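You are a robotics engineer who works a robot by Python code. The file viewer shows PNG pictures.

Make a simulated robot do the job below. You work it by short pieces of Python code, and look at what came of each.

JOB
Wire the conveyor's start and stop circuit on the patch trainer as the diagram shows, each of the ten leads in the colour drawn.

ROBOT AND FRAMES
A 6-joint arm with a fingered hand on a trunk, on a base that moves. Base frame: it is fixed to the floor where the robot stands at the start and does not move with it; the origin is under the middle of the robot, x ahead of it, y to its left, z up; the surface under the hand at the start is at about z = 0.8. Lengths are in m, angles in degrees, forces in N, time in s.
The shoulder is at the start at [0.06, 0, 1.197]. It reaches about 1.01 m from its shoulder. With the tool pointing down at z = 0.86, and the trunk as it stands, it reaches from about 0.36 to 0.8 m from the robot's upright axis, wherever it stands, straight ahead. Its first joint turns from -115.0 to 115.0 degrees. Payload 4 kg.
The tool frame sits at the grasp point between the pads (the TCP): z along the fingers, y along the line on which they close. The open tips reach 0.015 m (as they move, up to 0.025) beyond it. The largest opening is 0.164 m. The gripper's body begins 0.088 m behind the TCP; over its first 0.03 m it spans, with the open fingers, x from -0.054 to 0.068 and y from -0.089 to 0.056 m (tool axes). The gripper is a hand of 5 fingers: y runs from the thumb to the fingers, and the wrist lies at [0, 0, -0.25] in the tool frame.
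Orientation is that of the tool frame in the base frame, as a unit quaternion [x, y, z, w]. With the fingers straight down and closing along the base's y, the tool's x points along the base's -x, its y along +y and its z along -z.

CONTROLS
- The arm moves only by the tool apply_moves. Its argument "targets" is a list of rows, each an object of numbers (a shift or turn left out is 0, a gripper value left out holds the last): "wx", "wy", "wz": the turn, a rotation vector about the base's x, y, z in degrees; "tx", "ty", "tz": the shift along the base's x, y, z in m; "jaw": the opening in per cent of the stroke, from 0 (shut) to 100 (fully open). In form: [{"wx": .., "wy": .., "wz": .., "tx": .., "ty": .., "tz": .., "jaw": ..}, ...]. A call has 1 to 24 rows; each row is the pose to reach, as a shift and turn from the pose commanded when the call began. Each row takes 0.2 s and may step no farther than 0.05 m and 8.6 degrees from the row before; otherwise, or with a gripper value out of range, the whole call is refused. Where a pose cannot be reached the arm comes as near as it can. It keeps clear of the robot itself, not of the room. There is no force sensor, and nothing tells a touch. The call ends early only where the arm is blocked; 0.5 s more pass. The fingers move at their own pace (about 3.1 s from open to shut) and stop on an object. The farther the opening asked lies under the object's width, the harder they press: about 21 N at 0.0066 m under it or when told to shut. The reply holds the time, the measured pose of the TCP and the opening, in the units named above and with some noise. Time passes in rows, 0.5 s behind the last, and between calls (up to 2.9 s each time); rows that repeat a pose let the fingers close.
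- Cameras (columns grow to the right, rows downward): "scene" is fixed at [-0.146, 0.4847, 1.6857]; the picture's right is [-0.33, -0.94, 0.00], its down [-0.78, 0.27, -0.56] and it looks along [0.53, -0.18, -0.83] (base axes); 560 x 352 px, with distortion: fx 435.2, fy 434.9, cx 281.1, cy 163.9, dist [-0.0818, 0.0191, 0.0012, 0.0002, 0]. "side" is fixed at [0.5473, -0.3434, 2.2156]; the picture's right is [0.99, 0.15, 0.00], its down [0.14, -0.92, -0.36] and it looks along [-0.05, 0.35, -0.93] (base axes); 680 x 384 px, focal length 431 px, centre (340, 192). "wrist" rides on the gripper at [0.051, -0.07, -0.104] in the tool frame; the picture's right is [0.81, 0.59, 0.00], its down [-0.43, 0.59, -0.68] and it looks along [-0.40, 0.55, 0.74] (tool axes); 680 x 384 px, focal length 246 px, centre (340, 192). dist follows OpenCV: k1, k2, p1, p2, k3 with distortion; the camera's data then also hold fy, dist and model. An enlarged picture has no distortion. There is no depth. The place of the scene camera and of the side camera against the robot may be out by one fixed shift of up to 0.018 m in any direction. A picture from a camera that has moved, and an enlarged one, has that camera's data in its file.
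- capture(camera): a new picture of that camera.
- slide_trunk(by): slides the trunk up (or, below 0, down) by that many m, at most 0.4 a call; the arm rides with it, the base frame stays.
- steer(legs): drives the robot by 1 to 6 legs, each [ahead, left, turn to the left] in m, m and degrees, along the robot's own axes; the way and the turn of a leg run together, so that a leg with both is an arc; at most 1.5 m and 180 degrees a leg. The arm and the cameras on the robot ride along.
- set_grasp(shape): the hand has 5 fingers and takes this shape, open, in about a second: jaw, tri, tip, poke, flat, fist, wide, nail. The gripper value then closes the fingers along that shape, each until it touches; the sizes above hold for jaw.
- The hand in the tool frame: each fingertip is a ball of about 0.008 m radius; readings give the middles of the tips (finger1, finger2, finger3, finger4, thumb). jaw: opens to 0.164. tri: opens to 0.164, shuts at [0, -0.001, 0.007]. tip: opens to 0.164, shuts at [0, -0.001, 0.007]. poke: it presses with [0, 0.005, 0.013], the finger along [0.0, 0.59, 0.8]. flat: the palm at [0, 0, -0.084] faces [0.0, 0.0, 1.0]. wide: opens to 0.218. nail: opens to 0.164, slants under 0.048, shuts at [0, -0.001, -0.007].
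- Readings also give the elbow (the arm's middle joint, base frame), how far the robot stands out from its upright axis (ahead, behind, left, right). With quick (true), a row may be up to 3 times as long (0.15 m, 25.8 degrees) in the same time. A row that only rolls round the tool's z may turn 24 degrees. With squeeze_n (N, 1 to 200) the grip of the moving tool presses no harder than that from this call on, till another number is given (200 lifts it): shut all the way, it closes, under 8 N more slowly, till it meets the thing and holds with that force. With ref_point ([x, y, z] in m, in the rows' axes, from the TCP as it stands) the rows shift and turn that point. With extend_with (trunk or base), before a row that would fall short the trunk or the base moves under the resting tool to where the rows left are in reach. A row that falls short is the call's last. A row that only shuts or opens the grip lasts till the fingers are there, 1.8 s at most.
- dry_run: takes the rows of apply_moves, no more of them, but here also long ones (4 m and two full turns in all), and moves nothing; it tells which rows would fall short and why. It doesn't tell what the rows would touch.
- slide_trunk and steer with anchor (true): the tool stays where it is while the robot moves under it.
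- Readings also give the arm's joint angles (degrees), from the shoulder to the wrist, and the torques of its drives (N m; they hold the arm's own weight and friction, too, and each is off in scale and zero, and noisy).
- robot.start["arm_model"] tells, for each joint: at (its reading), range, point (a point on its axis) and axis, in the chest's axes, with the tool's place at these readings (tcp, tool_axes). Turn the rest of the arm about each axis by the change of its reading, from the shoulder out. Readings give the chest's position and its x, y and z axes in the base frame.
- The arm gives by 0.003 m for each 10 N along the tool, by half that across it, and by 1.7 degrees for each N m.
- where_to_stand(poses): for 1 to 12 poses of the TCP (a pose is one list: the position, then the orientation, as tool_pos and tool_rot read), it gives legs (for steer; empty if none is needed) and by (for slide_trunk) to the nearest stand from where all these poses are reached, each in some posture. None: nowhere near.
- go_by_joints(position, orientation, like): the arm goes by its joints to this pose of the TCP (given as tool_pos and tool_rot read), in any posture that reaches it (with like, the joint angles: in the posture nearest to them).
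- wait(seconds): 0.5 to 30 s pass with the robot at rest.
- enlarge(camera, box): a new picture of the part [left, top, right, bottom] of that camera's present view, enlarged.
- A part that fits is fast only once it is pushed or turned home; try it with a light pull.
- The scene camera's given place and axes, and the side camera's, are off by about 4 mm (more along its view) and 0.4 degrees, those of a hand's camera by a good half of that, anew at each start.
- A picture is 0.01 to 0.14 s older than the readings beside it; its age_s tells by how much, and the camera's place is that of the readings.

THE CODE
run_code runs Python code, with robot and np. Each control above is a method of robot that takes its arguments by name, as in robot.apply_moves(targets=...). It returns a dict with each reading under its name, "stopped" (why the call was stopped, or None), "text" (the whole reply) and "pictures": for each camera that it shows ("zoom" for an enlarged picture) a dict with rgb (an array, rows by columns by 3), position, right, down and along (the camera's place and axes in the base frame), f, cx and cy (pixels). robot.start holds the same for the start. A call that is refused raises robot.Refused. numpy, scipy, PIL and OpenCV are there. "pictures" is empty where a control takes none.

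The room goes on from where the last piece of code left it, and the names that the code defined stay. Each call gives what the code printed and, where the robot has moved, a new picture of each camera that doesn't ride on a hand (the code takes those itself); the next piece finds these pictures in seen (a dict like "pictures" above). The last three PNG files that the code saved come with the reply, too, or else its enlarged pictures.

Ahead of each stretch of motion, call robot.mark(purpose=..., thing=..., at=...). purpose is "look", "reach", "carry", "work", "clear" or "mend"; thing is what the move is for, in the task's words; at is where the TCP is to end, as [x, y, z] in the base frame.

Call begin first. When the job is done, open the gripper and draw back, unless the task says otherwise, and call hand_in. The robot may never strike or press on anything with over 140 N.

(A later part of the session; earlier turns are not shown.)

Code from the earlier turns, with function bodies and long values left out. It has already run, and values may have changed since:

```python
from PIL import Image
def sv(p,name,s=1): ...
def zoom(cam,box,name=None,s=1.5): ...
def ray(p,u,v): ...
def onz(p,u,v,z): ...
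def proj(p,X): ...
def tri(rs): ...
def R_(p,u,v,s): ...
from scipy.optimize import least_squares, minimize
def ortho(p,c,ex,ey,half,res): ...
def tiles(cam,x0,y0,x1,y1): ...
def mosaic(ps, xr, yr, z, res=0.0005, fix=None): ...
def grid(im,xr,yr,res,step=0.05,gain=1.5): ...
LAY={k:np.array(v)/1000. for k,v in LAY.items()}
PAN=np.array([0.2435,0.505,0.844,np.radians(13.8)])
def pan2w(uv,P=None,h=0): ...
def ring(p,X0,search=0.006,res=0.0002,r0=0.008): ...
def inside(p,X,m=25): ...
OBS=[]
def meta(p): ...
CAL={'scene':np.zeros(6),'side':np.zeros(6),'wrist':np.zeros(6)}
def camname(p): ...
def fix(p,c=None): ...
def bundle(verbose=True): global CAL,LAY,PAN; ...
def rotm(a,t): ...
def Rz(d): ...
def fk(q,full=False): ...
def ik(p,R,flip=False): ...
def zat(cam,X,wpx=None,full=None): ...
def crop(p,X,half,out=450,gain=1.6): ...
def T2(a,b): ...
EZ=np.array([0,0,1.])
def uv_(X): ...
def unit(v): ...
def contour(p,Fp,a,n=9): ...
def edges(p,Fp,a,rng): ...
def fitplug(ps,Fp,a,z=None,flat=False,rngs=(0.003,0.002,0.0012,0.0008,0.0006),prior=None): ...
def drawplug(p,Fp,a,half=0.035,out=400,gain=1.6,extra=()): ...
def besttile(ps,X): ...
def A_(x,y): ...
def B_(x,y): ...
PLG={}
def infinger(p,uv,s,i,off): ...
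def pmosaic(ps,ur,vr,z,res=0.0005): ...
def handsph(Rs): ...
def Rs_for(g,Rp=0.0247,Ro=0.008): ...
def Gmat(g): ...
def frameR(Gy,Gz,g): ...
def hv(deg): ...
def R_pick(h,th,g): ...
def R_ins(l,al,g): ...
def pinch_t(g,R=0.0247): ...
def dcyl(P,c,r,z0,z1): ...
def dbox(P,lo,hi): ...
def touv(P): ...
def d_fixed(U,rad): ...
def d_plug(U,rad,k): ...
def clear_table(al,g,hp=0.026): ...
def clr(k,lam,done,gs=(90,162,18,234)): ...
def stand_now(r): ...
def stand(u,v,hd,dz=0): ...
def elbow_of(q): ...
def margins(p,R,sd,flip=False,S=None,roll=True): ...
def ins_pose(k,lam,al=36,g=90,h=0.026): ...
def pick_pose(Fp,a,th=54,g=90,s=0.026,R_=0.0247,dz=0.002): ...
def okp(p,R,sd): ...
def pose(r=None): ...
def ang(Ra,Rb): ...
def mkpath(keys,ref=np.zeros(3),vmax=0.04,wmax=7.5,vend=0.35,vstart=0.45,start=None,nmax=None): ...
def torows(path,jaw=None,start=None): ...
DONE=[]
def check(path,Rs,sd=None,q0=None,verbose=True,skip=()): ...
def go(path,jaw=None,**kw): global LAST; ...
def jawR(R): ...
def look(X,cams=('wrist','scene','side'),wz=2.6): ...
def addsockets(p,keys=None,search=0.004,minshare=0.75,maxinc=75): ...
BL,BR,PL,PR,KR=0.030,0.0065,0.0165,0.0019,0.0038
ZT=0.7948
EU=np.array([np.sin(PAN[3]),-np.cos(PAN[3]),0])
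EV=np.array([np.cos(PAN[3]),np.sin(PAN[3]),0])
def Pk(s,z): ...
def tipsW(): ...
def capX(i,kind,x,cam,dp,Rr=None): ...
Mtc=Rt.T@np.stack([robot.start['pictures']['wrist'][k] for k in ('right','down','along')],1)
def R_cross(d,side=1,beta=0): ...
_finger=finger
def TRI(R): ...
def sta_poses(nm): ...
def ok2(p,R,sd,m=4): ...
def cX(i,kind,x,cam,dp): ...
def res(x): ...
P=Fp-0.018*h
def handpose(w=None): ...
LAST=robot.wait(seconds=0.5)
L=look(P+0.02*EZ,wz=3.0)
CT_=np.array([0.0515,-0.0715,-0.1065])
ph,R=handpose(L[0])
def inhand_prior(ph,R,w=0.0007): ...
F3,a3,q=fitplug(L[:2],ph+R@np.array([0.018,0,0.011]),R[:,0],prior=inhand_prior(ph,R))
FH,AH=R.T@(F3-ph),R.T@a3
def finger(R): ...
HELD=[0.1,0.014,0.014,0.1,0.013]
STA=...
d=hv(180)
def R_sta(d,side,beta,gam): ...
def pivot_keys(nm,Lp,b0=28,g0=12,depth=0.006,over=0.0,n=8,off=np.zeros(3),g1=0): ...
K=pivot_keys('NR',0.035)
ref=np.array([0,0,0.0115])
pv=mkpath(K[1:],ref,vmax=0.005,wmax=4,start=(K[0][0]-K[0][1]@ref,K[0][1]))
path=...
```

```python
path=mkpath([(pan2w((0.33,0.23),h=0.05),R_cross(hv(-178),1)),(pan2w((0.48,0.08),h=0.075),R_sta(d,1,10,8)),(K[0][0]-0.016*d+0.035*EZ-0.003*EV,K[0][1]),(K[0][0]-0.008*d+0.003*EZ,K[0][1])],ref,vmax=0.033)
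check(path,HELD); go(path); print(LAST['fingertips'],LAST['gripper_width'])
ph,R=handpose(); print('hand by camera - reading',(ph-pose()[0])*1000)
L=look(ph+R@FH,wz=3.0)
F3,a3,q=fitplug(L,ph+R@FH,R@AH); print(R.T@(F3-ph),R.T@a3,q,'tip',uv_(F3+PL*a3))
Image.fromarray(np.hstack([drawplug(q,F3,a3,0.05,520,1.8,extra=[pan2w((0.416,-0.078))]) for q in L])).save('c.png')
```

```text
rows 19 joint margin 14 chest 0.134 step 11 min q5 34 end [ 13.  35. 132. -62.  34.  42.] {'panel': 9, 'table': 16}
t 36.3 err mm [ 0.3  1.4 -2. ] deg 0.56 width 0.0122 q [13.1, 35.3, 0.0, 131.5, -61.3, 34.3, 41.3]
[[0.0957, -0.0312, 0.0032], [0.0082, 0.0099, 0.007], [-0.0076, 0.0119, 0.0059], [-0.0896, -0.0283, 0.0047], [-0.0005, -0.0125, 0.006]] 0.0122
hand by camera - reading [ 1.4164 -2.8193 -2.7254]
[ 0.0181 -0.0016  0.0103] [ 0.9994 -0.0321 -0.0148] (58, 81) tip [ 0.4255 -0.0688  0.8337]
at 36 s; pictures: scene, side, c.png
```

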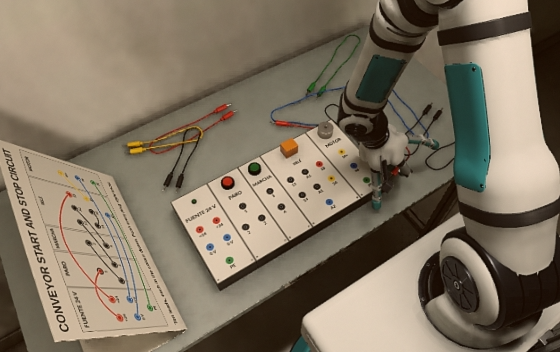

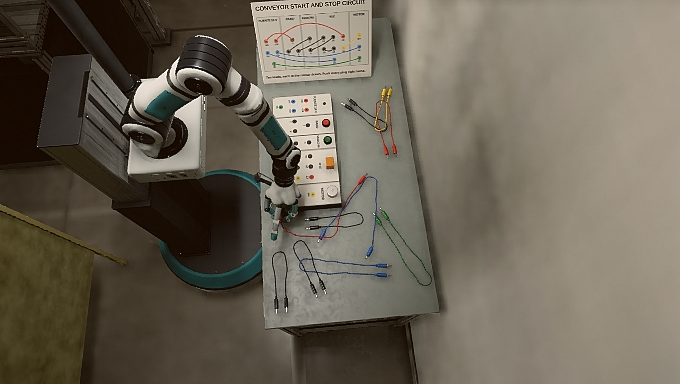

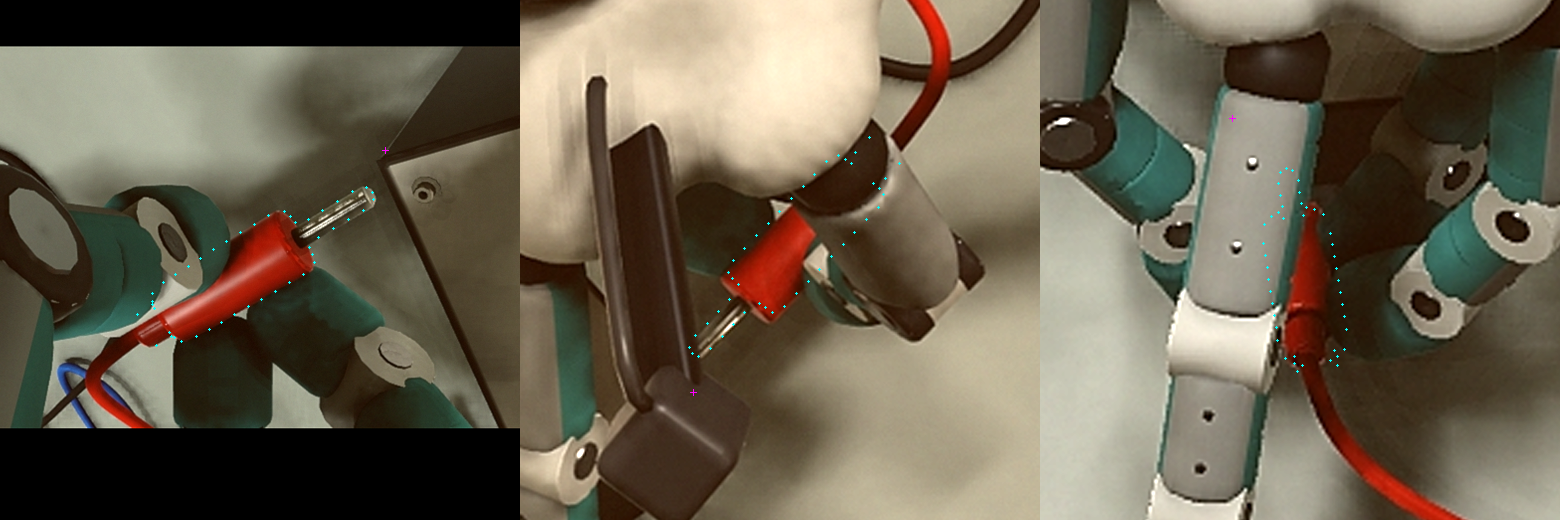

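```python
p,R=pose(); ref=np.array([0,0,0.0105]); Lp=0.0346
K=pivot_keys('NR',Lp,n=9); tipdes=pan2w((0.416,-0.067),h=-0.0065)
off=(p+R@ref+(tipdes-(F3+PL*a3)))-K[0][0]; print(off*1000)
K=[(P_+off,R_1) for P_,R_1 in K]
pv=mkpath(K[:5],ref,vmax=0.005,wmax=4); check(pv,HELD); go(pv); print(LAST['fingertips'],LAST['gripper_width'])
ph,R=handpose(); ax=unit(pan2w((0.418,-0.067),h=-0.0065)-(ph+R@ref)); Fg=ph+R@ref+0.018*ax
L=look(Fg,wz=3.0)
F3,a3,q=fitplug(L,Fg,ax); print(R.T@(F3-ph),R.T@a3,q,'tip',uv_(F3+PL*a3))
Image.fromarray(np.hstack([drawplug(q,F3,a3,0.05,520,1.8,extra=[pan2w((0.416,-0.078))]) for q in L])).save('c.png')
```

```text
[1.7441 3.5108 2.0481]
rows 8 joint margin 12 chest 0.129 step 6 min q5 23 end [ 19.  28. 135. -41.  23.  19.] {'panel': 2, 'table': 14}
t 39.2 err mm [-0.4 -1.  -0.7] deg 0.33 width 0.0002 q [19.3, 27.9, 0.0, 135.1, -42.5, 23.3, 20.1]
[[0.0999, -0.032, 0.0007], [0.0061, 0.0053, 0.0093], [-0.0067, 0.005, 0.0094], [-0.0997, -0.0313, -0.0006], [-0.0004, -0.0042, 0.0054]] 0.0002
[ 0.0141 -0.0044  0.022 ] [ 0.724  -0.1724  0.6679] (23, 34) tip [ 0.4134 -0.0708  0.8326]
at 39 s; pictures: scene, side, c.png
```

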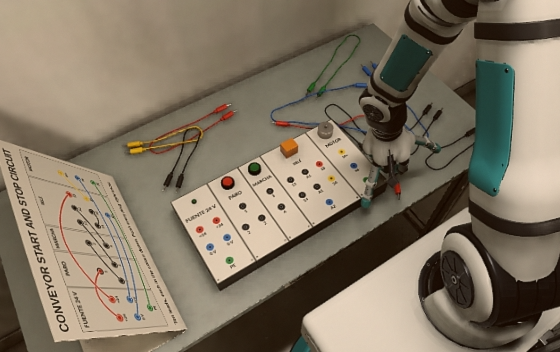

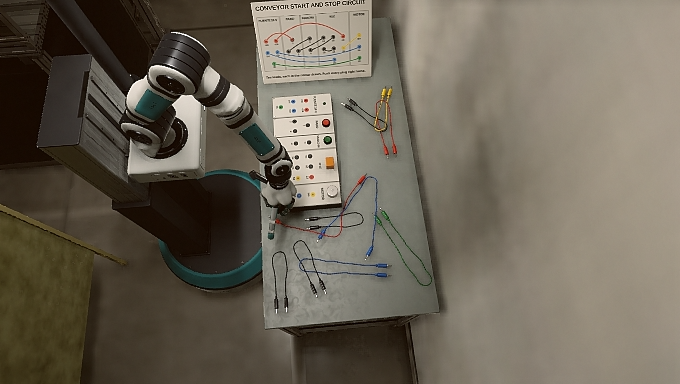

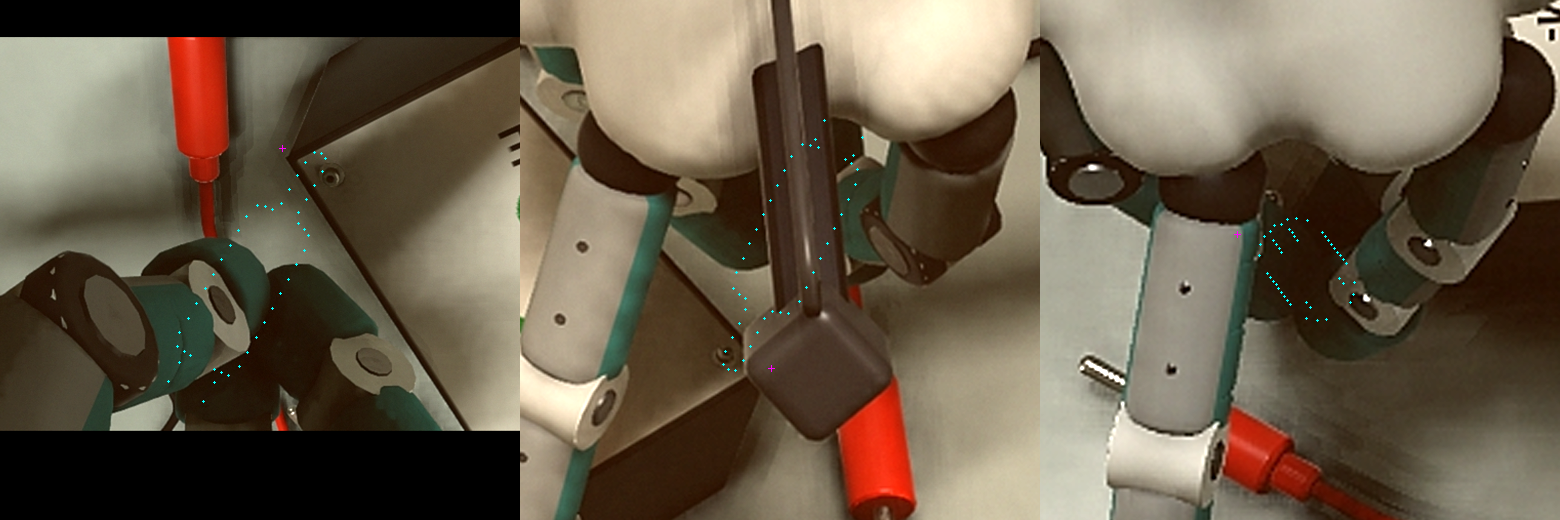

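```python
robot.mark(purpose='mend',thing='red lead, first plug',at=[0.27,0.04,0.81])
p,R0=pose(); R=R_cross(hv(-135),1)
path=mkpath([(p+0.03*EZ+0.005*EU,R0),(pan2w((0.47,-0.085),h=0.075),R)]); check(path,HELD); go(path)
LAST=robot.set_grasp(shape='nail'); print(LAST['text'])
def survey(box_side=(255,70,445,330),name='a.png',ur=(-0.1,0.82),vr=(-0.18,0.44),res=0.0006,z=None):
    ts=tiles('side',*box_side); Image.fromarray(pmosaic(ts,ur,vr,z or ZT+0.005,res)).save(name); return ts
TS=survey()
wfull=robot.capture(camera='wrist')['pictures']['wrist']; sv({'rgb':np.clip(wfull['rgb']*1.5,0,255)},'b.png',1.8)
```

```text
rows 9 joint margin 10 chest 0.095 step 16 min q5 22 end [ 37.  20. 135.   0.  25. -83.] {'panel': 21}
t 41.5 err mm [-0.4  1.1  0.5] deg 0.22 width 0.0002 q [37.3, 19.5, 0.0, 135.5, 0.1, 25.0, -82.5]
clock: 42.4
tool_pos: [0.2784, 0.0395, 0.9157]
tool_rot: [0.271, 0.963, -0.001, -0.001]
gripper_width: 0.1547
shape: nail
fingertips: [[0.1089, -0.0361, -0.007], [0.0511, 0.0698, 0.0087], [-0.0508, 0.0694, 0.0075], [-0.1097, -0.0353, -0.008], [0.0, -0.0837, 0.0088]]
joint angles: [37.3, 19.5, 0.0, 135.5, 0.1, 25.0, -82.4]
joint torques: [0.02, -14.57, -0.97, -3.23, 0.07, -0.11, 0.05]
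elbow: [0.0909, 0.1225, 1.5172]
trunk travel left (down, up): [-0.725, 0.265]
robot x, y, heading: [-0.1129, 0.1707, 13.7]
stands out: [0.443, 0.342, 0.309, 0.334]
chest position: [-0.11, 0.171, 1.1964]
chest axes: [[0.9721, 0.2346, -0.0008], [-0.2346, 0.9721, 0.0], [0.0007, 0.0002, 1.0]]
at 43 s; pictures: scene, side, a.png, b.png
```

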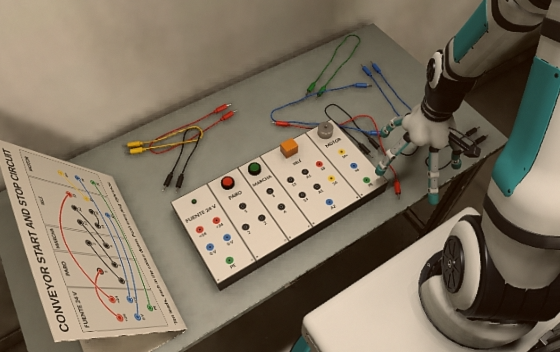

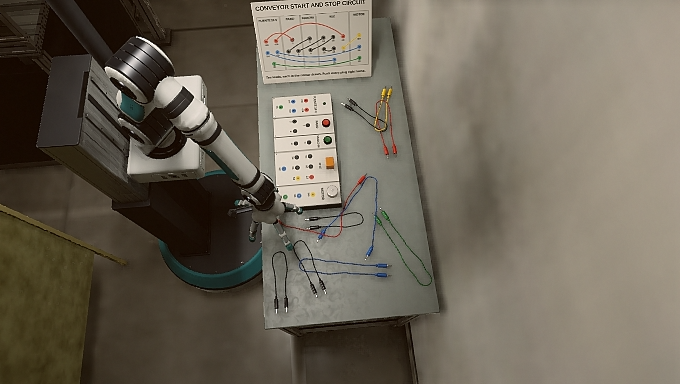

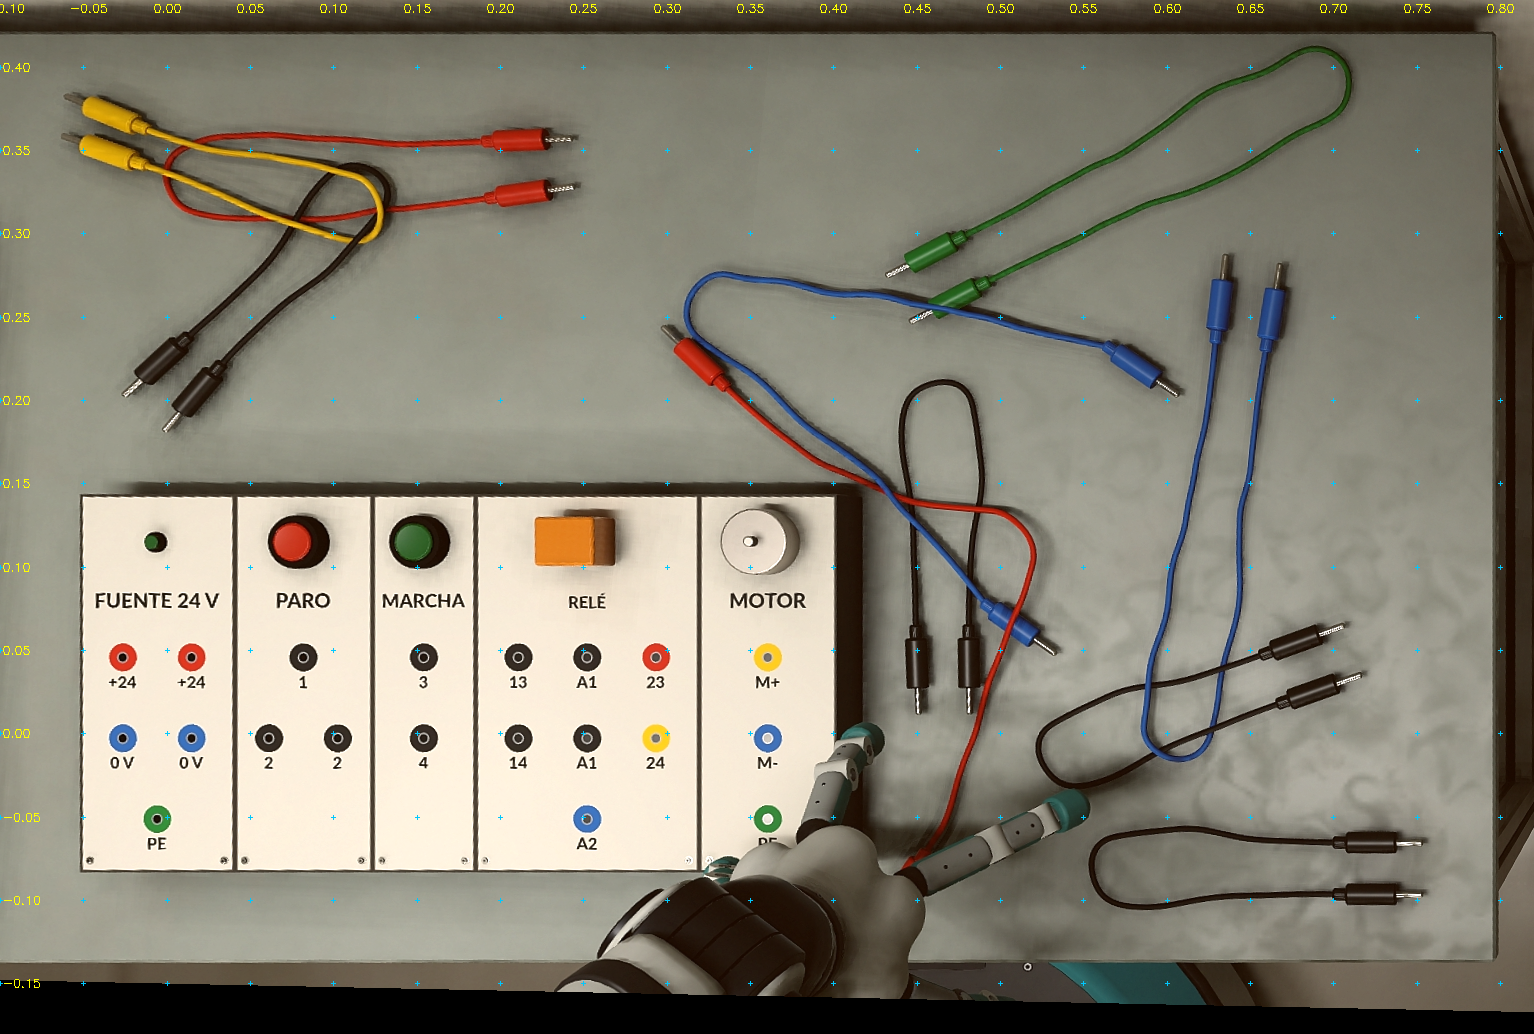

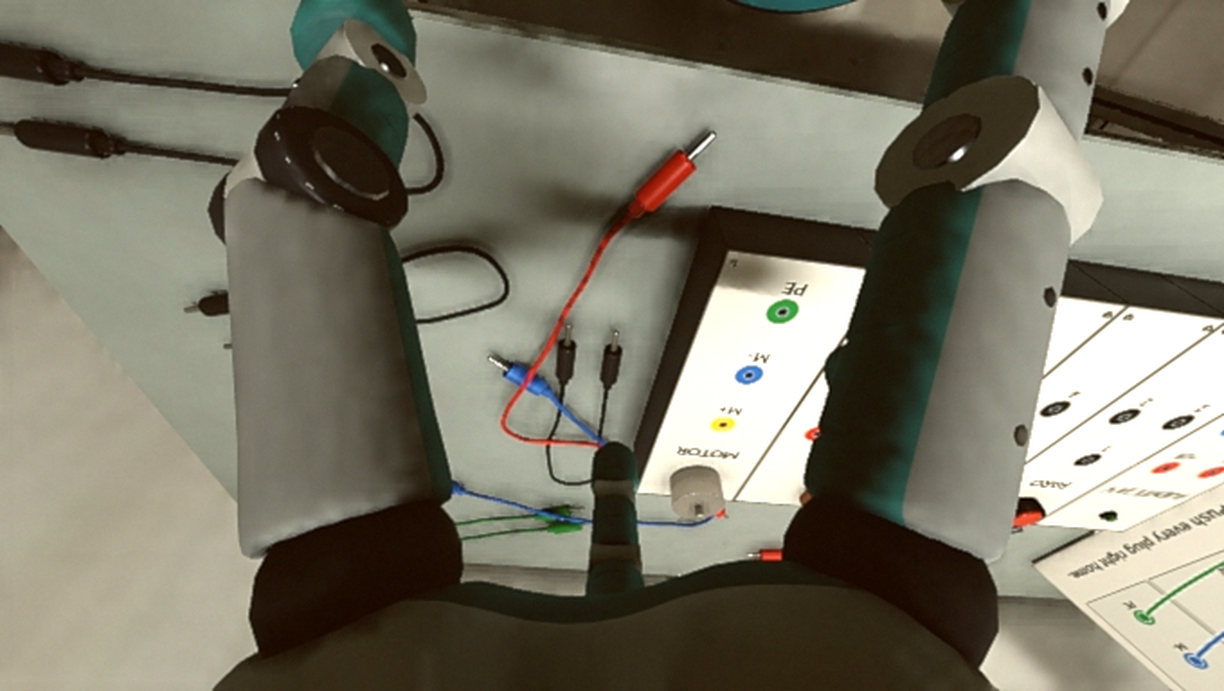

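```python
def guess(p,s,tip,boot,z=None):
    q=fix(p); z=ZT+BR if z is None else z
    t=onz(q,(tip[0]+.5)/s-.5,(tip[1]+.5)/s-.5,z); b=onz(q,(boot[0]+.5)/s-.5,(boot[1]+.5)/s-.5,z); a=unit(t-b); return t-PL*a,a
def head(a): return np.degrees(np.arctan2(a@EV,a@EU))
Fp,a=guess(wfull,1.8,(715,132),(628,217)); L=look(Fp-0.01*a,wz=3.5)
Fp,a,q=fitplug(L,Fp,a,flat=True,z=ZT+BR,rngs=(0.004,0.003,0.002,0.0012,0.0008,0.0006)); print(uv_(Fp),head(a),q)
Image.fromarray(np.hstack([drawplug(q,Fp,a,0.05,520,1.8) for q in L])).save('c.png')
PLG['Rb2']=(Fp,a); h=unit([a[0],a[1],0])
def clearance(p,R,Rs,others=()):
    S=handsph(Rs); U=touv(S[:,:3]@R.T+p); o=d_fixed(U,S[:,3])
    for k in DONE: o[k]=d_plug(U,S[:,3],k)
    return {k:(round(float(v.min())*1000),int(v.argmin())) for k,v in o.items() if v.min()<0.02}
for side in (1,-1):
    for s_ in (0.014,0.018):
        R=R_cross(h,side); P=Fp-s_*h; P[2]=ZT+0.017
        print(side,s_,clearance(P,R,TRI(0.02)),margins(P,R,stand_now(LAST))[0])
```

```text
[ 0.4358 -0.101   0.8001] -124.42513021298794 (63, 88)
1 0.014 {'panel': (2, 23), 'table': (0, 9)} [ 34.1258  36.9475 134.4283   0.1705   8.6757 -90.1685]
1 0.018 {'panel': (-1, 10), 'table': (0, 9)} [ 34.1264  37.1377 133.7802   0.162    9.1335 -90.1605]
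-1 0.014 {'panel': (-15, 39), 'table': (0, 9)} [ 34.1258  36.9475 134.4283   0.1705   8.6757  89.8315]
-1 0.018 {'panel': (-13, 39), 'table': (0, 9)} [ 34.1264  37.1377 133.7802   0.162    9.1335  89.8395]
at 43 s; pictures: c.png
```

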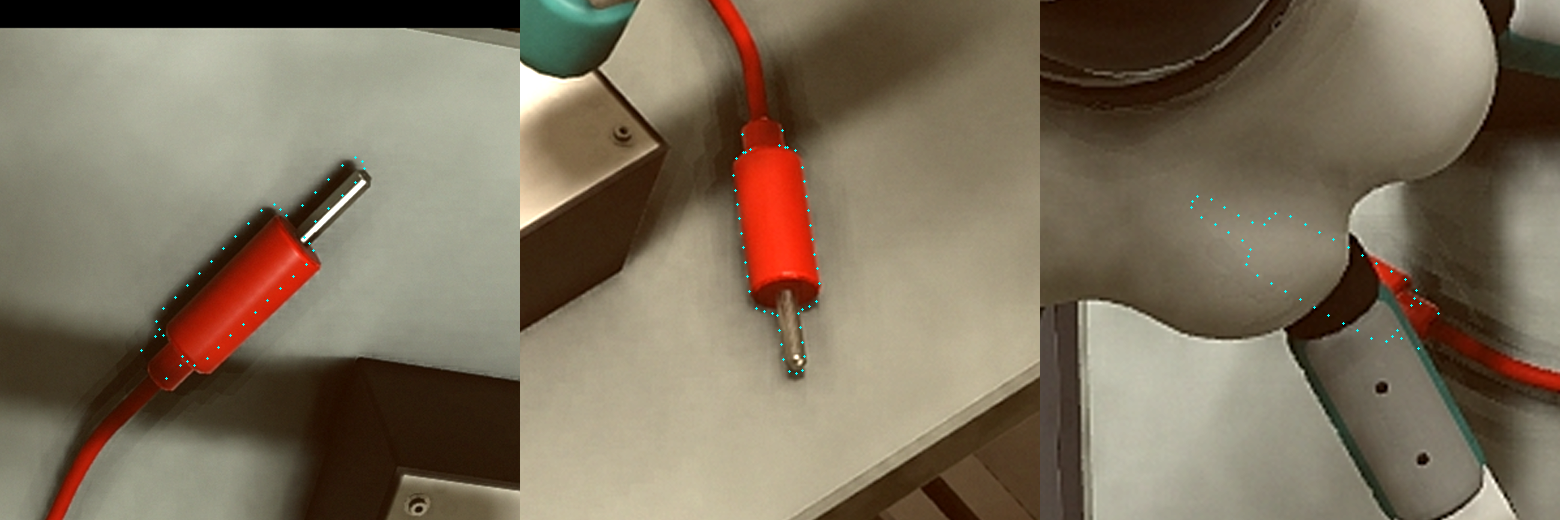

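```python
for c in ([0.376,0.0],[0.15,0.03]):
    print(addsockets(zat('wrist',pan2w(c),200,wfull),search=0.006))
def bundle(verbose=True):
    global PAN,CAL,EU,EV,VIEWERR
    views=sorted(set(tuple(np.round(p['position'],4)) for cam,p,k,uv in OBS if cam=='wrist'))
    def unpack(x):
        c={'scene':x[0:6].copy(),'side':x[6:12].copy(),'wrist':x[12:18]}
        c['scene'][:3]+=x[18:21]; c['side'][:3]+=x[18:21]
        return c,x[21:25],x[25:].reshape(-1,6)
    def res(x):
        c,P,V=unpack(x); out=[]; memo={}
        for cam,p,k,uv in OBS:
            X=pan2w(LAY[k],P)
            if id(p) not in memo: memo[id(p)]=fix(p,c)
            q=memo[id(p)]
            if cam=='wrist':
                v=V[views.index(tuple(np.round(p['position'],4)))]; X=X-v[:3]-np.cross(v[3:],X-q['position'])
            d=(X-q['position'])@q['along']
            out+=list((proj(q,X)-uv)*d/p['f']/0.00012)
        out+=list(x[0:3]/0.003)+list(x[3:6]/0.005)+list(x[6:9]/0.003)+list(x[9:12]/0.005)+list(x[12:15]/0.0018)+list(x[15:18]/0.003)+list(x[18:21]/0.01)
        out+=list((V/np.array([0.001]*3+[0.002]*3)).ravel())
        return np.array(out)
    f=least_squares(res,np.r_[np.zeros(21),PAN,np.zeros(6*len(views))],x_scale=0.001,loss='soft_l1',f_scale=2)
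    c,P,V=unpack(f.x); sd=np.sqrt(np.diag(np.linalg.inv(f.jac.T@f.jac)))
    if verbose:
        for k in c: print(k,c[k][:3]*1000,np.degrees(c[k][3:]))
        print('panel',P,np.degrees(P[3]),'sd',sd[21:25]*1000,'rms',np.sqrt(np.mean(f.fun**2)))
        for v,e in zip(views,V): print(np.array(v),e[:3]*1000,np.degrees(e[3:]))
    return c,P
cnew,Pnew=bundle()
```

```text
[('M+', [1.4, 1.7]), ('M-', [1.3, 1.6]), ('PEm', [1.2, 1.6])]
[('+24r', [0.9, 2.0]), ('1', [1.0, 1.9]), ('2l', [0.8, 2.1]), ('2r', [0.8, 2.0]), ('4', [0.9, 1.9])]
scene [ 6.3655  7.2144 -5.2421] [-0.1113 -0.1714 -0.1765]
side [ 4.6409  5.4615 -0.1993] [0.2099 0.1369 0.1709]
wrist [ 0.2638 -0.3793 -0.8224] [-0.0072  0.0423 -0.0636]
panel [0.2491 0.5156 0.8408 0.2411] 13.815599717288721 sd [0.8766 1.0619 1.7017 1.719 ] rms 0.32919959020493955
[0.1987 0.0058 1.018 ] [-0.4154 -0.0894 -0.4342] [ 0.0136  0.0051 -0.0033]
[0.4361 0.1125 1.1607] [ 0.2384 -0.0669  0.7965] [ 0.1055 -0.0047  0.0241]
[0.6143 0.3447 0.9636] [ 0.1196  0.0988 -0.2933] [0.1071 0.0415 0.0175]
at 43 s; pictures: 256_zoom.png, 257_zoom.png
```

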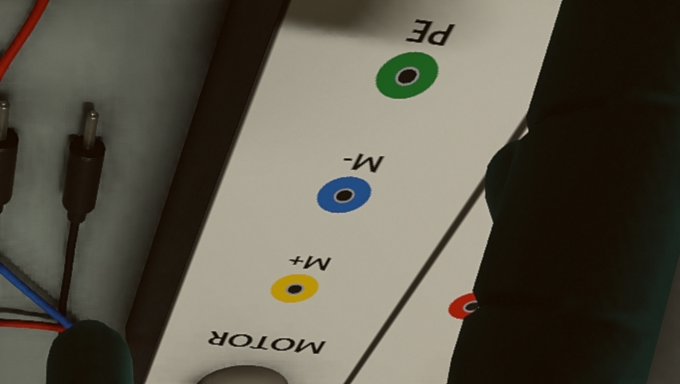

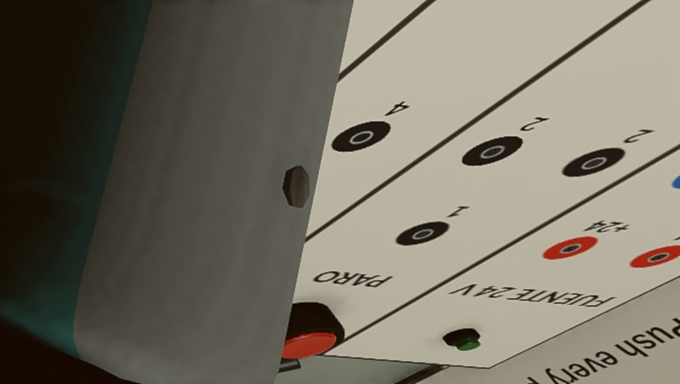

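```python
def adopt(c,P):
    global CAL,PAN,CT_,ZT,EU,EV
    CT_=CT_+Mtc@(c['wrist'][:3]-CAL['wrist'][:3]); ZT+=P[2]-PAN[2]; CAL=c; PAN=P
    EU=np.array([np.sin(PAN[3]),-np.cos(PAN[3]),0]); EV=np.array([np.cos(PAN[3]),np.sin(PAN[3]),0]); print('CT',CT_,'ZT',ZT)
adopt(cnew,Pnew)
Fp,a,q=fitplug(L[:2],Fp,a,flat=True); print(uv_(Fp),head(a),q); h=unit([a[0],a[1],0])
def off_():
    ph,R=handpose(); return ph-pose()[0]
def mk(keys,ref=np.zeros(3),**kw):
    """as mkpath, the keys given in the cameras' world"""
    o=off_(); return mkpath([(np.asarray(P)-o,R) for P,R in keys],ref,**kw)
R=R_cross(h,1); P=Fp-0.016*h; P[2]=ZT+0.017; ref=np.array([0,0.0005,0])
robot.mark(purpose='mend',thing='red lead, first plug',at=[float(x) for x in P])
away=-R[:,1]
path=mk([(P+0.065*EZ+0.01*away,R),(P+0.03*EZ+0.004*away,R),(P+0.018*EZ+0.001*away,R)],ref,vmax=0.0065,wmax=3,vstart=0.5)
check(path,TRI(0.022)); go(path,15); print(LAST['fingertips'])
L=look(P,wz=2.6); TW=tipsW()+off_()
Image.fromarray(np.hstack([drawplug(q,Fp,a,0.06,530,1.8,extra=TW) for q in L])).save('c.png')
```

```text
CT [ 0.0517 -0.0723 -0.1065] ZT 0.795384722208455
[ 0.4353 -0.1008  0.8029] -123.99115851311532 (80, 89)
rows 16 joint margin 9 chest 0.085 step 2 min q5 12 end [ 34.  33. 136.   0.  12. -91.] {'panel': 3, 'table': 22}
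t 46.2 err mm [ 0.4 -0.4  0.5] deg 0.59 width 0.0239 q [34.9, 32.6, 0.0, 135.6, 1.4, 11.7, -93.0]
[[0.1102, -0.0357, -0.0091], [0.0117, 0.016, -0.0068], [-0.0124, 0.0158, -0.0066], [-0.1111, -0.0356, -0.009], [0.0, -0.0204, -0.0068]]
at 46 s; pictures: scene, side, c.png
```

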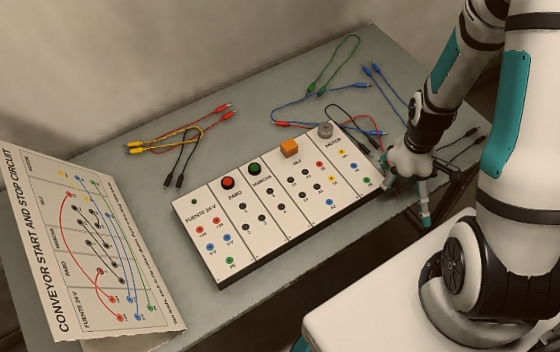

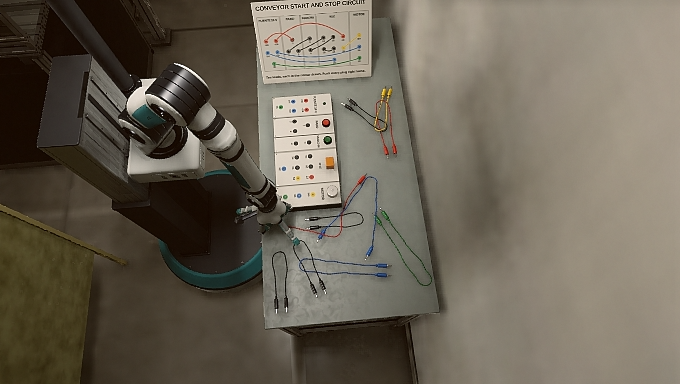

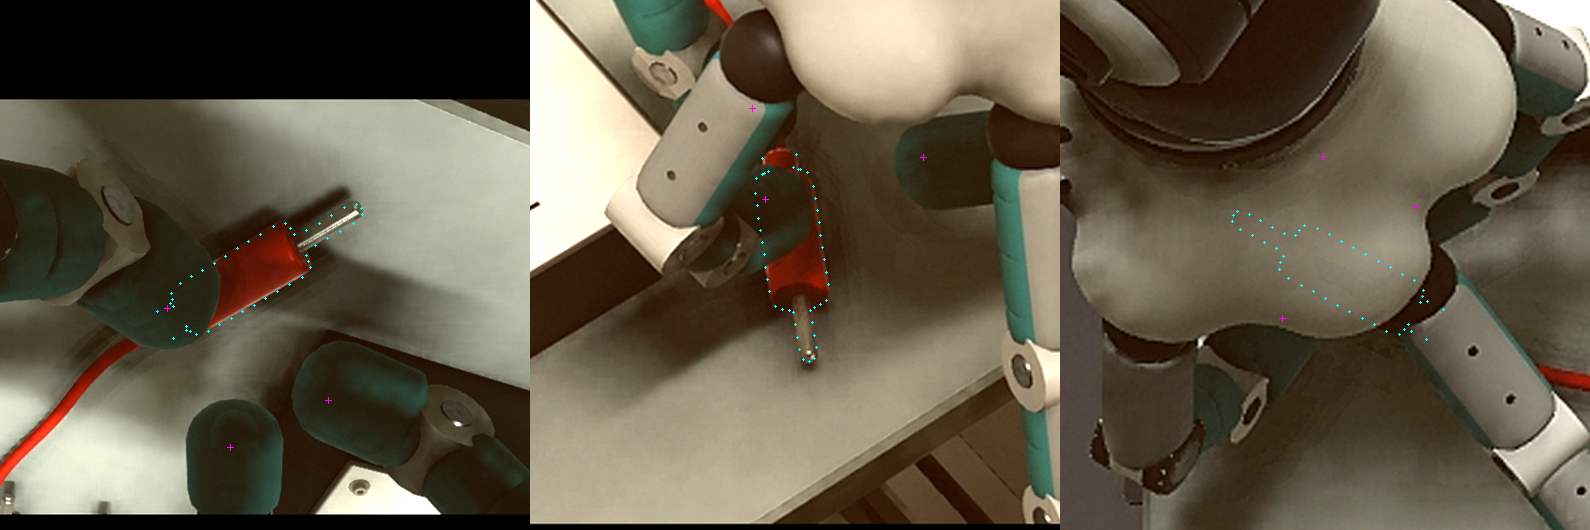

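```python
wfull=robot.capture(camera='wrist')['pictures']['wrist']; sv({'rgb':np.clip(wfull['rgb']*2.2,0,255)},'a.png',1.8)
z=zat('wrist',TW[[1,2,4]].mean(0),150,wfull); sv({'rgb':np.clip((z['rgb']/255.)**0.6*330,0,255)},'b.png',2)
z=zat('scene',TW[4]); im,_=crop(z,TW[[1,2,4]].mean(0),0.065,900,1.0); Image.fromarray(np.clip((im/255.)**0.6*330,0,255).astype(np.uint8)).save('c.png')
```

```text
at 46 s; pictures: a.png, b.png, c.png
```

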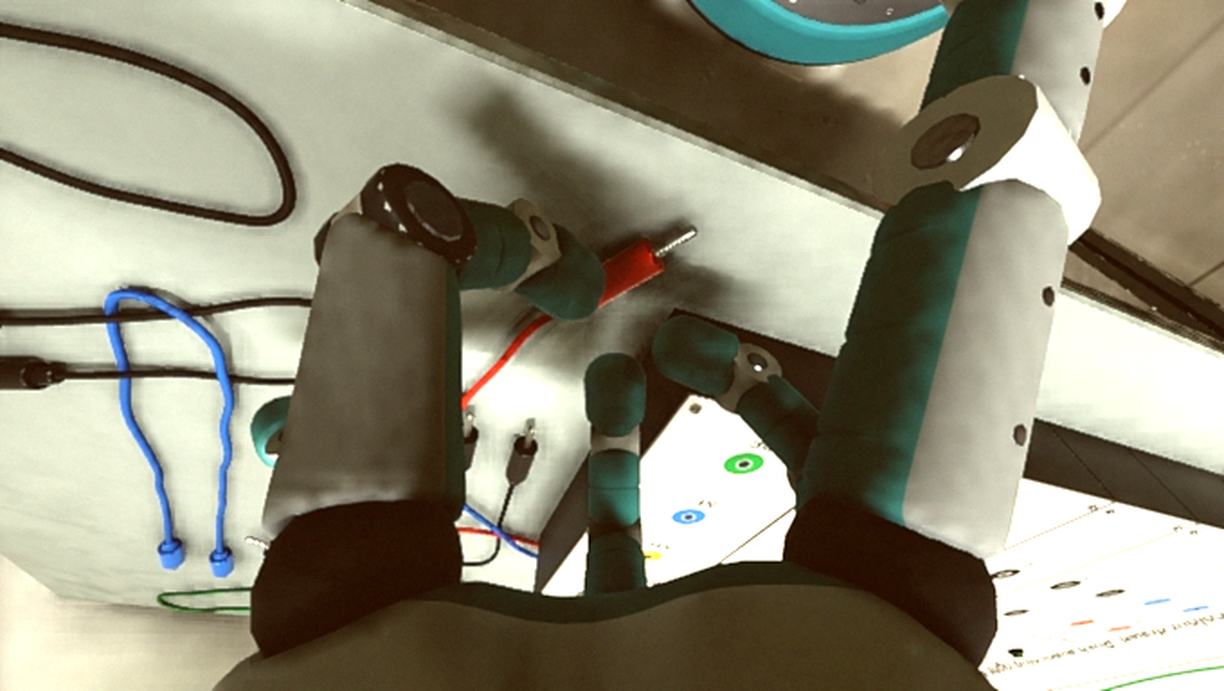

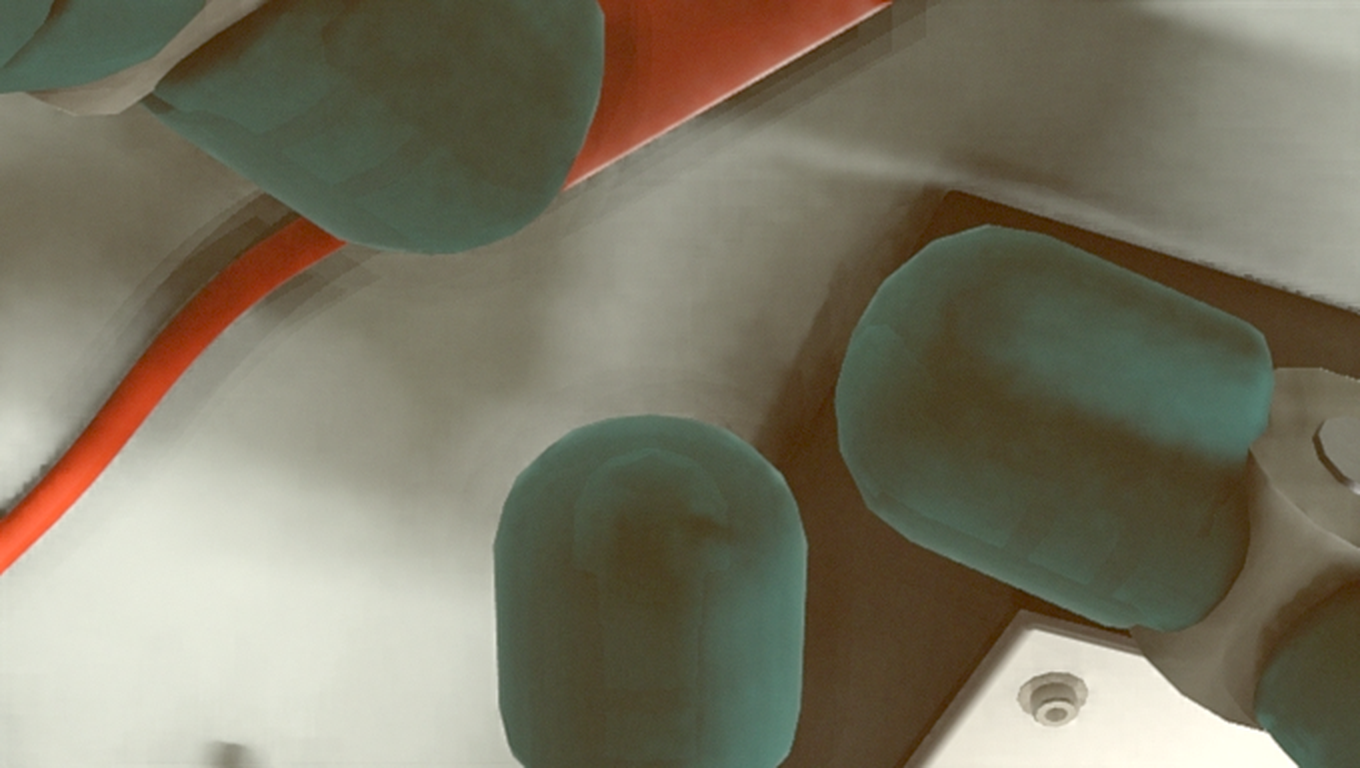

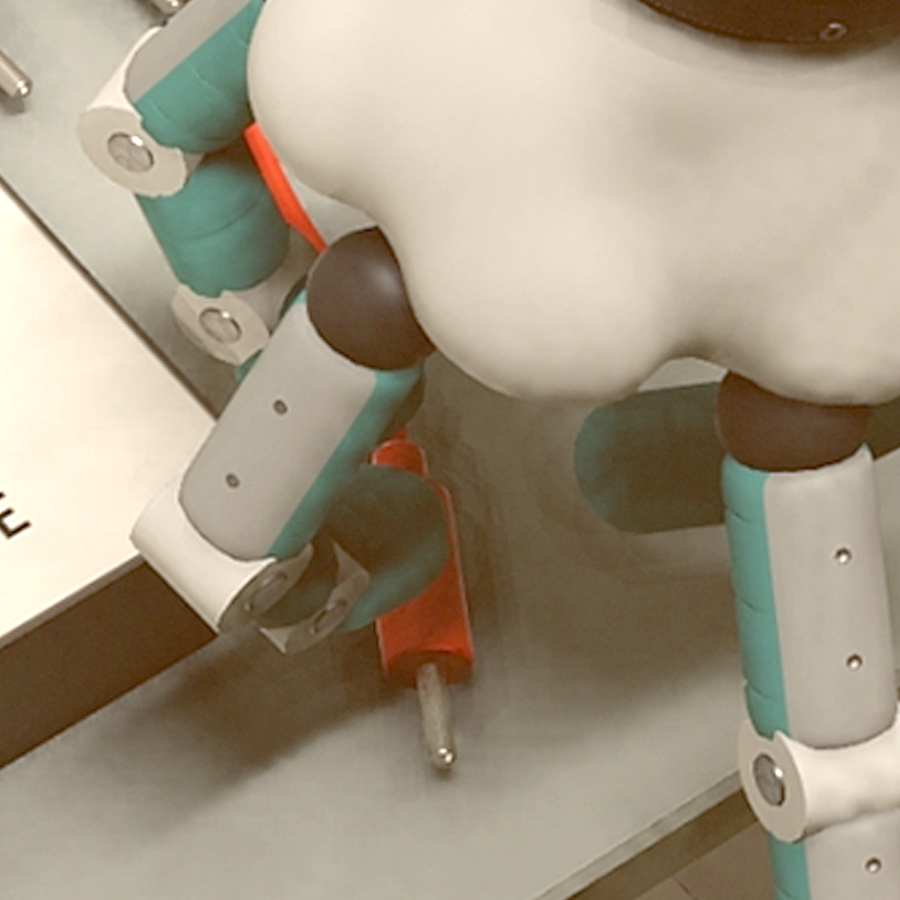

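```python
ph,R=handpose(wfull); Fw,aw,q=fitplug(L[:2],Fp,a,flat=True,z=ZT+BR); print('plug in hand',R.T@(Fw-0.016*aw-ph),R.T@aw,q)
P=Fw-0.016*h; P[2]=ZT+0.003; R=R_cross(h,1)
path=mk([(P+0.020*EZ+0.0005*away,R),(P+0.009*EZ+0.001*away,R),(P+0.006*EZ+0.006*away,R),(P+0.0005*EZ+0.009*away,R)],vmax=0.005)
go(path); print(LAST['fingertips'],handpose()[0][2]-ZT)
L=look(P+0.009*away,('wrist','scene'),wz=3.5); i1=[drawplug(q,Fw+0.006*away,aw,0.045,500,2.2) for q in L]
Image.fromarray(np.hstack(i1)).save('c.png')
```

```text
plug in hand [0.0002 0.0009 0.0283] [0.9996 0.0278 0.0015] (51, 59)
t 48.2 err mm [1.2 1.1 1.3] deg 0.34 width 0.0241 q [36.0, 38.2, 0.0, 133.8, 2.1, 8.0, -94.2]
[[0.1131, -0.0369, -0.0112], [0.0117, 0.016, -0.0068], [-0.0124, 0.0158, -0.0066], [-0.1111, -0.0356, -0.009], [0.0, -0.0204, -0.0068]] 0.0049480681968951945
at 48 s; pictures: scene, side, c.png
```

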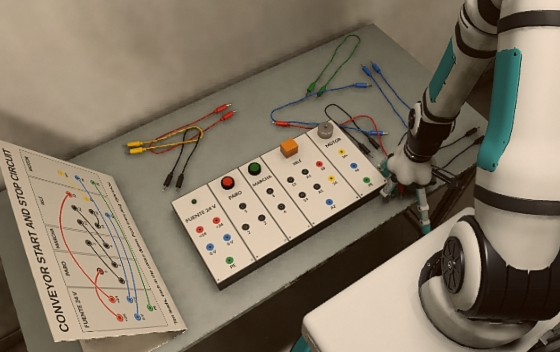

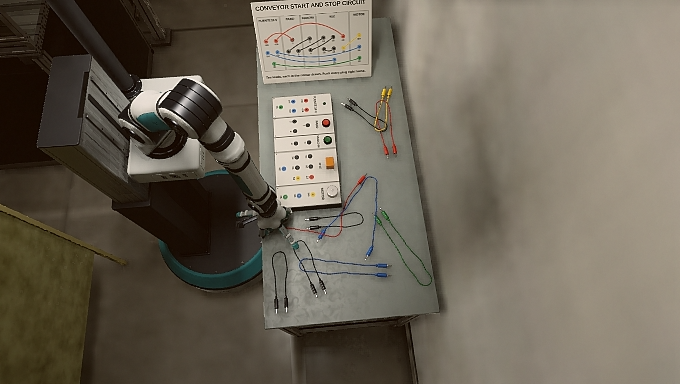

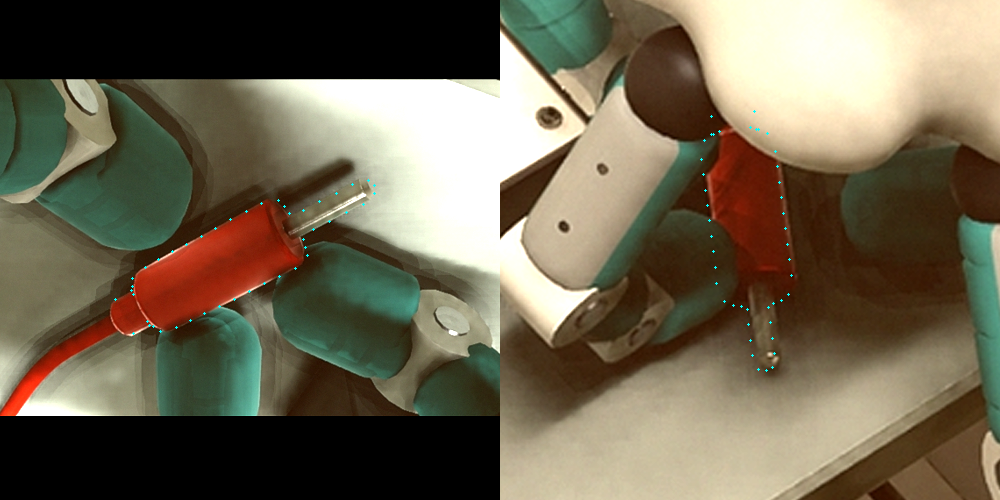

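```python
LAST=robot.apply_moves(targets=[dict(jaw=0)],squeeze_n=5); print(LAST['gripper_width'],LAST['fingertips'],LAST['tool_pos'])
ph,R=handpose(); L=look(ph,('wrist',),wz=3.5); i1=crop(L[0],ph,0.045,500,2.2)[0]
p,R=pose(); go(mkpath([(p+0.03*EZ+0.01*away,R)],vmax=0.008)); print(LAST['fingertips'])
ph,R=handpose(); L=look(ph,wz=3.5)
F3,a3,q=fitplug(L[:2],ph+R@np.array([0.016,0,-0.004]),R[:,0],rngs=(0.004,0.003,0.002,0.0012,0.0008,0.0006)); print(R.T@(F3-ph),R.T@a3,q)
Image.fromarray(np.hstack([i1]+[drawplug(q,F3,a3,0.045,500,2.2) for q in L[:2]])).save('c.png')
```

```text
0.0094 [[0.1027, -0.034, -0.0035], [0.0066, 0.011, -0.0074], [-0.0075, 0.0115, -0.0071], [-0.1036, -0.0344, -0.0036], [0.0008, -0.013, -0.007]] [0.2674, 0.0539, 0.8031]
t 51.8 err mm [-0.8 -1.9  1.7] deg 0.16 width 0.0094 q [38.0, 32.7, 0.0, 135.4, 1.3, 11.9, -95.5]
[[0.0919, -0.0309, 0.0032], [0.0066, 0.011, -0.0074], [-0.0075, 0.0115, -0.0071], [-0.096, -0.0311, 0.0025], [0.0008, -0.013, -0.007]]
[ 0.0156 -0.0034 -0.003 ] [ 1.     -0.0058  0.0074] (45, 48)
at 52 s; pictures: scene, side, c.png
```

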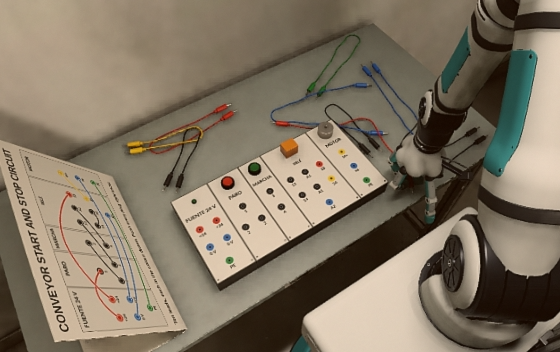

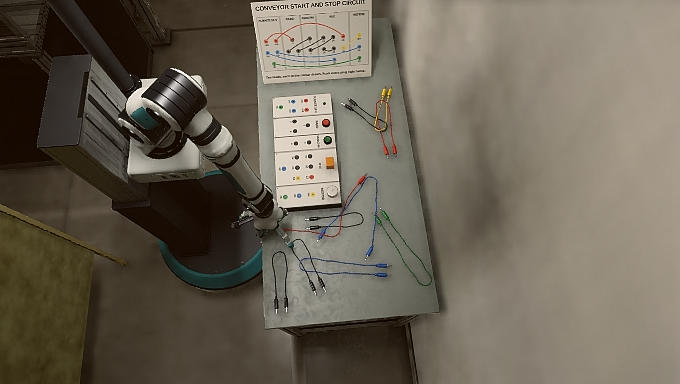

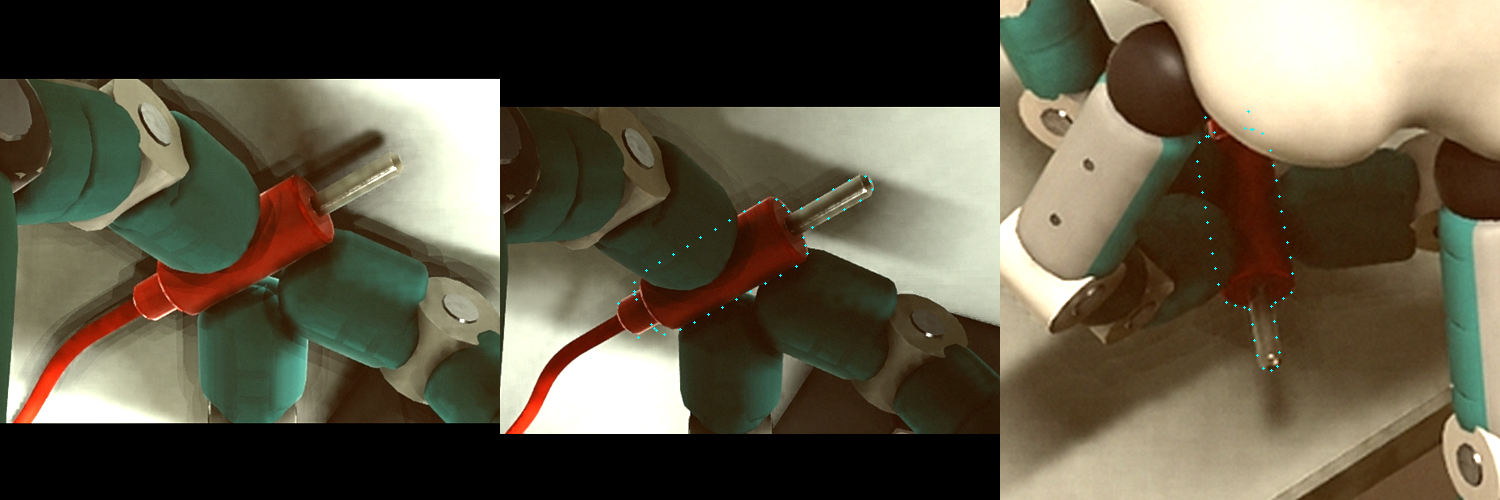

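```python
SHAPE='nail'
def finger(R):
    M=np.array([0.045,-0.085])
    if R<0.095:
        if SHAPE=='nail': T=np.array([R,-0.007]); D=T+np.array([0.0196,-0.0055])
        else: f=_finger(R); T,D=f[0][0],f[2][0]
        d=np.linalg.norm(D-M); e=(D-M)/d; d=min(d,0.0839)
        al=(0.05**2-0.034**2+d*d)/(2*d); P=M+al*e+np.sqrt(max(0.05**2-al*al,0))*np.array([e[1],-e[0]])
    elif R<0.11: T=np.array([0.099,0.003]); D=np.array([0.094,-0.016]); P=np.array([0.079,-0.047])
    else: T=np.array([0.1165,-0.009]); D=np.array([0.1085,-0.0275]); P=np.array([0.087,-0.056])
    return [(T,0.0105),((T+D)/2,0.010),(D,0.009),(D*2/3+P/3,0.009),(D/3+P*2/3,0.0095),(P,0.0105),(P*2/3+M/3,0.0105),(P/3+M*2/3,0.0105),(M,0.011)]
ref=np.array([0,-0.001,-0.002]); Lp=0.032
for b0 in (16,20,24,28):
    for g0 in (0,8,16):
        K=pivot_keys('NR',Lp,b0=b0,g0=g0,depth=0.005,n=9)
        print(b0,g0,[clearance(P_-R_1@ref,R_1,HELD) for P_,R_1 in K[:7:2]])
```

```text
16 0 [{'panel': (3, 11), 'table': (7, 0)}, {'panel': (9, 1)}, {'panel': (9, 0)}, {'panel': (12, 0)}]
16 8 [{'panel': (1, 12), 'table': (12, 0)}, {'panel': (7, 11)}, {'panel': (9, 0)}, {'panel': (12, 0)}]
16 16 [{'panel': (-4, 12), 'table': (16, 0)}, {'panel': (4, 11)}, {'panel': (9, 0)}, {'panel': (13, 0)}]
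20 0 [{'panel': (3, 11), 'table': (3, 0)}, {'panel': (9, 1), 'table': (19, 0)}, {'panel': (9, 0)}, {'panel': (12, 0)}]
20 8 [{'panel': (0, 11), 'table': (8, 0)}, {'panel': (7, 11)}, {'panel': (9, 0)}, {'panel': (12, 0)}]
20 16 [{'panel': (-5, 12), 'table': (12, 0)}, {'panel': (4, 11)}, {'panel': (8, 0)}, {'panel': (12, 0)}]
24 0 [{'panel': (2, 11), 'table': (-1, 0)}, {'panel': (9, 1), 'table': (16, 0)}, {'panel': (9, 0)}, {'panel': (11, 0)}]
24 8 [{'panel': (0, 11), 'table': (4, 0)}, {'panel': (7, 11), 'table': (19, 0)}, {'panel': (9, 0)}, {'panel': (11, 0)}]
24 16 [{'panel': (-5, 12), 'table': (9, 0)}, {'panel': (3, 11)}, {'panel': (9, 0)}, {'panel': (11, 0)}]
28 0 [{'panel': (2, 11), 'table': (-5, 0)}, {'panel': (9, 1), 'table': (12, 0)}, {'panel': (9, 1)}, {'panel': (10, 0)}]
28 8 [{'panel': (-1, 11), 'table': (0, 0)}, {'panel': (6, 11), 'table': (15, 0)}, {'panel': (9, 1)}, {'panel': (10, 0)}]
28 16 [{'panel': (-5, 12), 'table': (5, 0)}, {'panel': (3, 11), 'table': (19, 0)}, {'panel': (9, 1)}, {'panel': (10, 0)}]
at 52 s; pictures: none, as the robot has not moved
```

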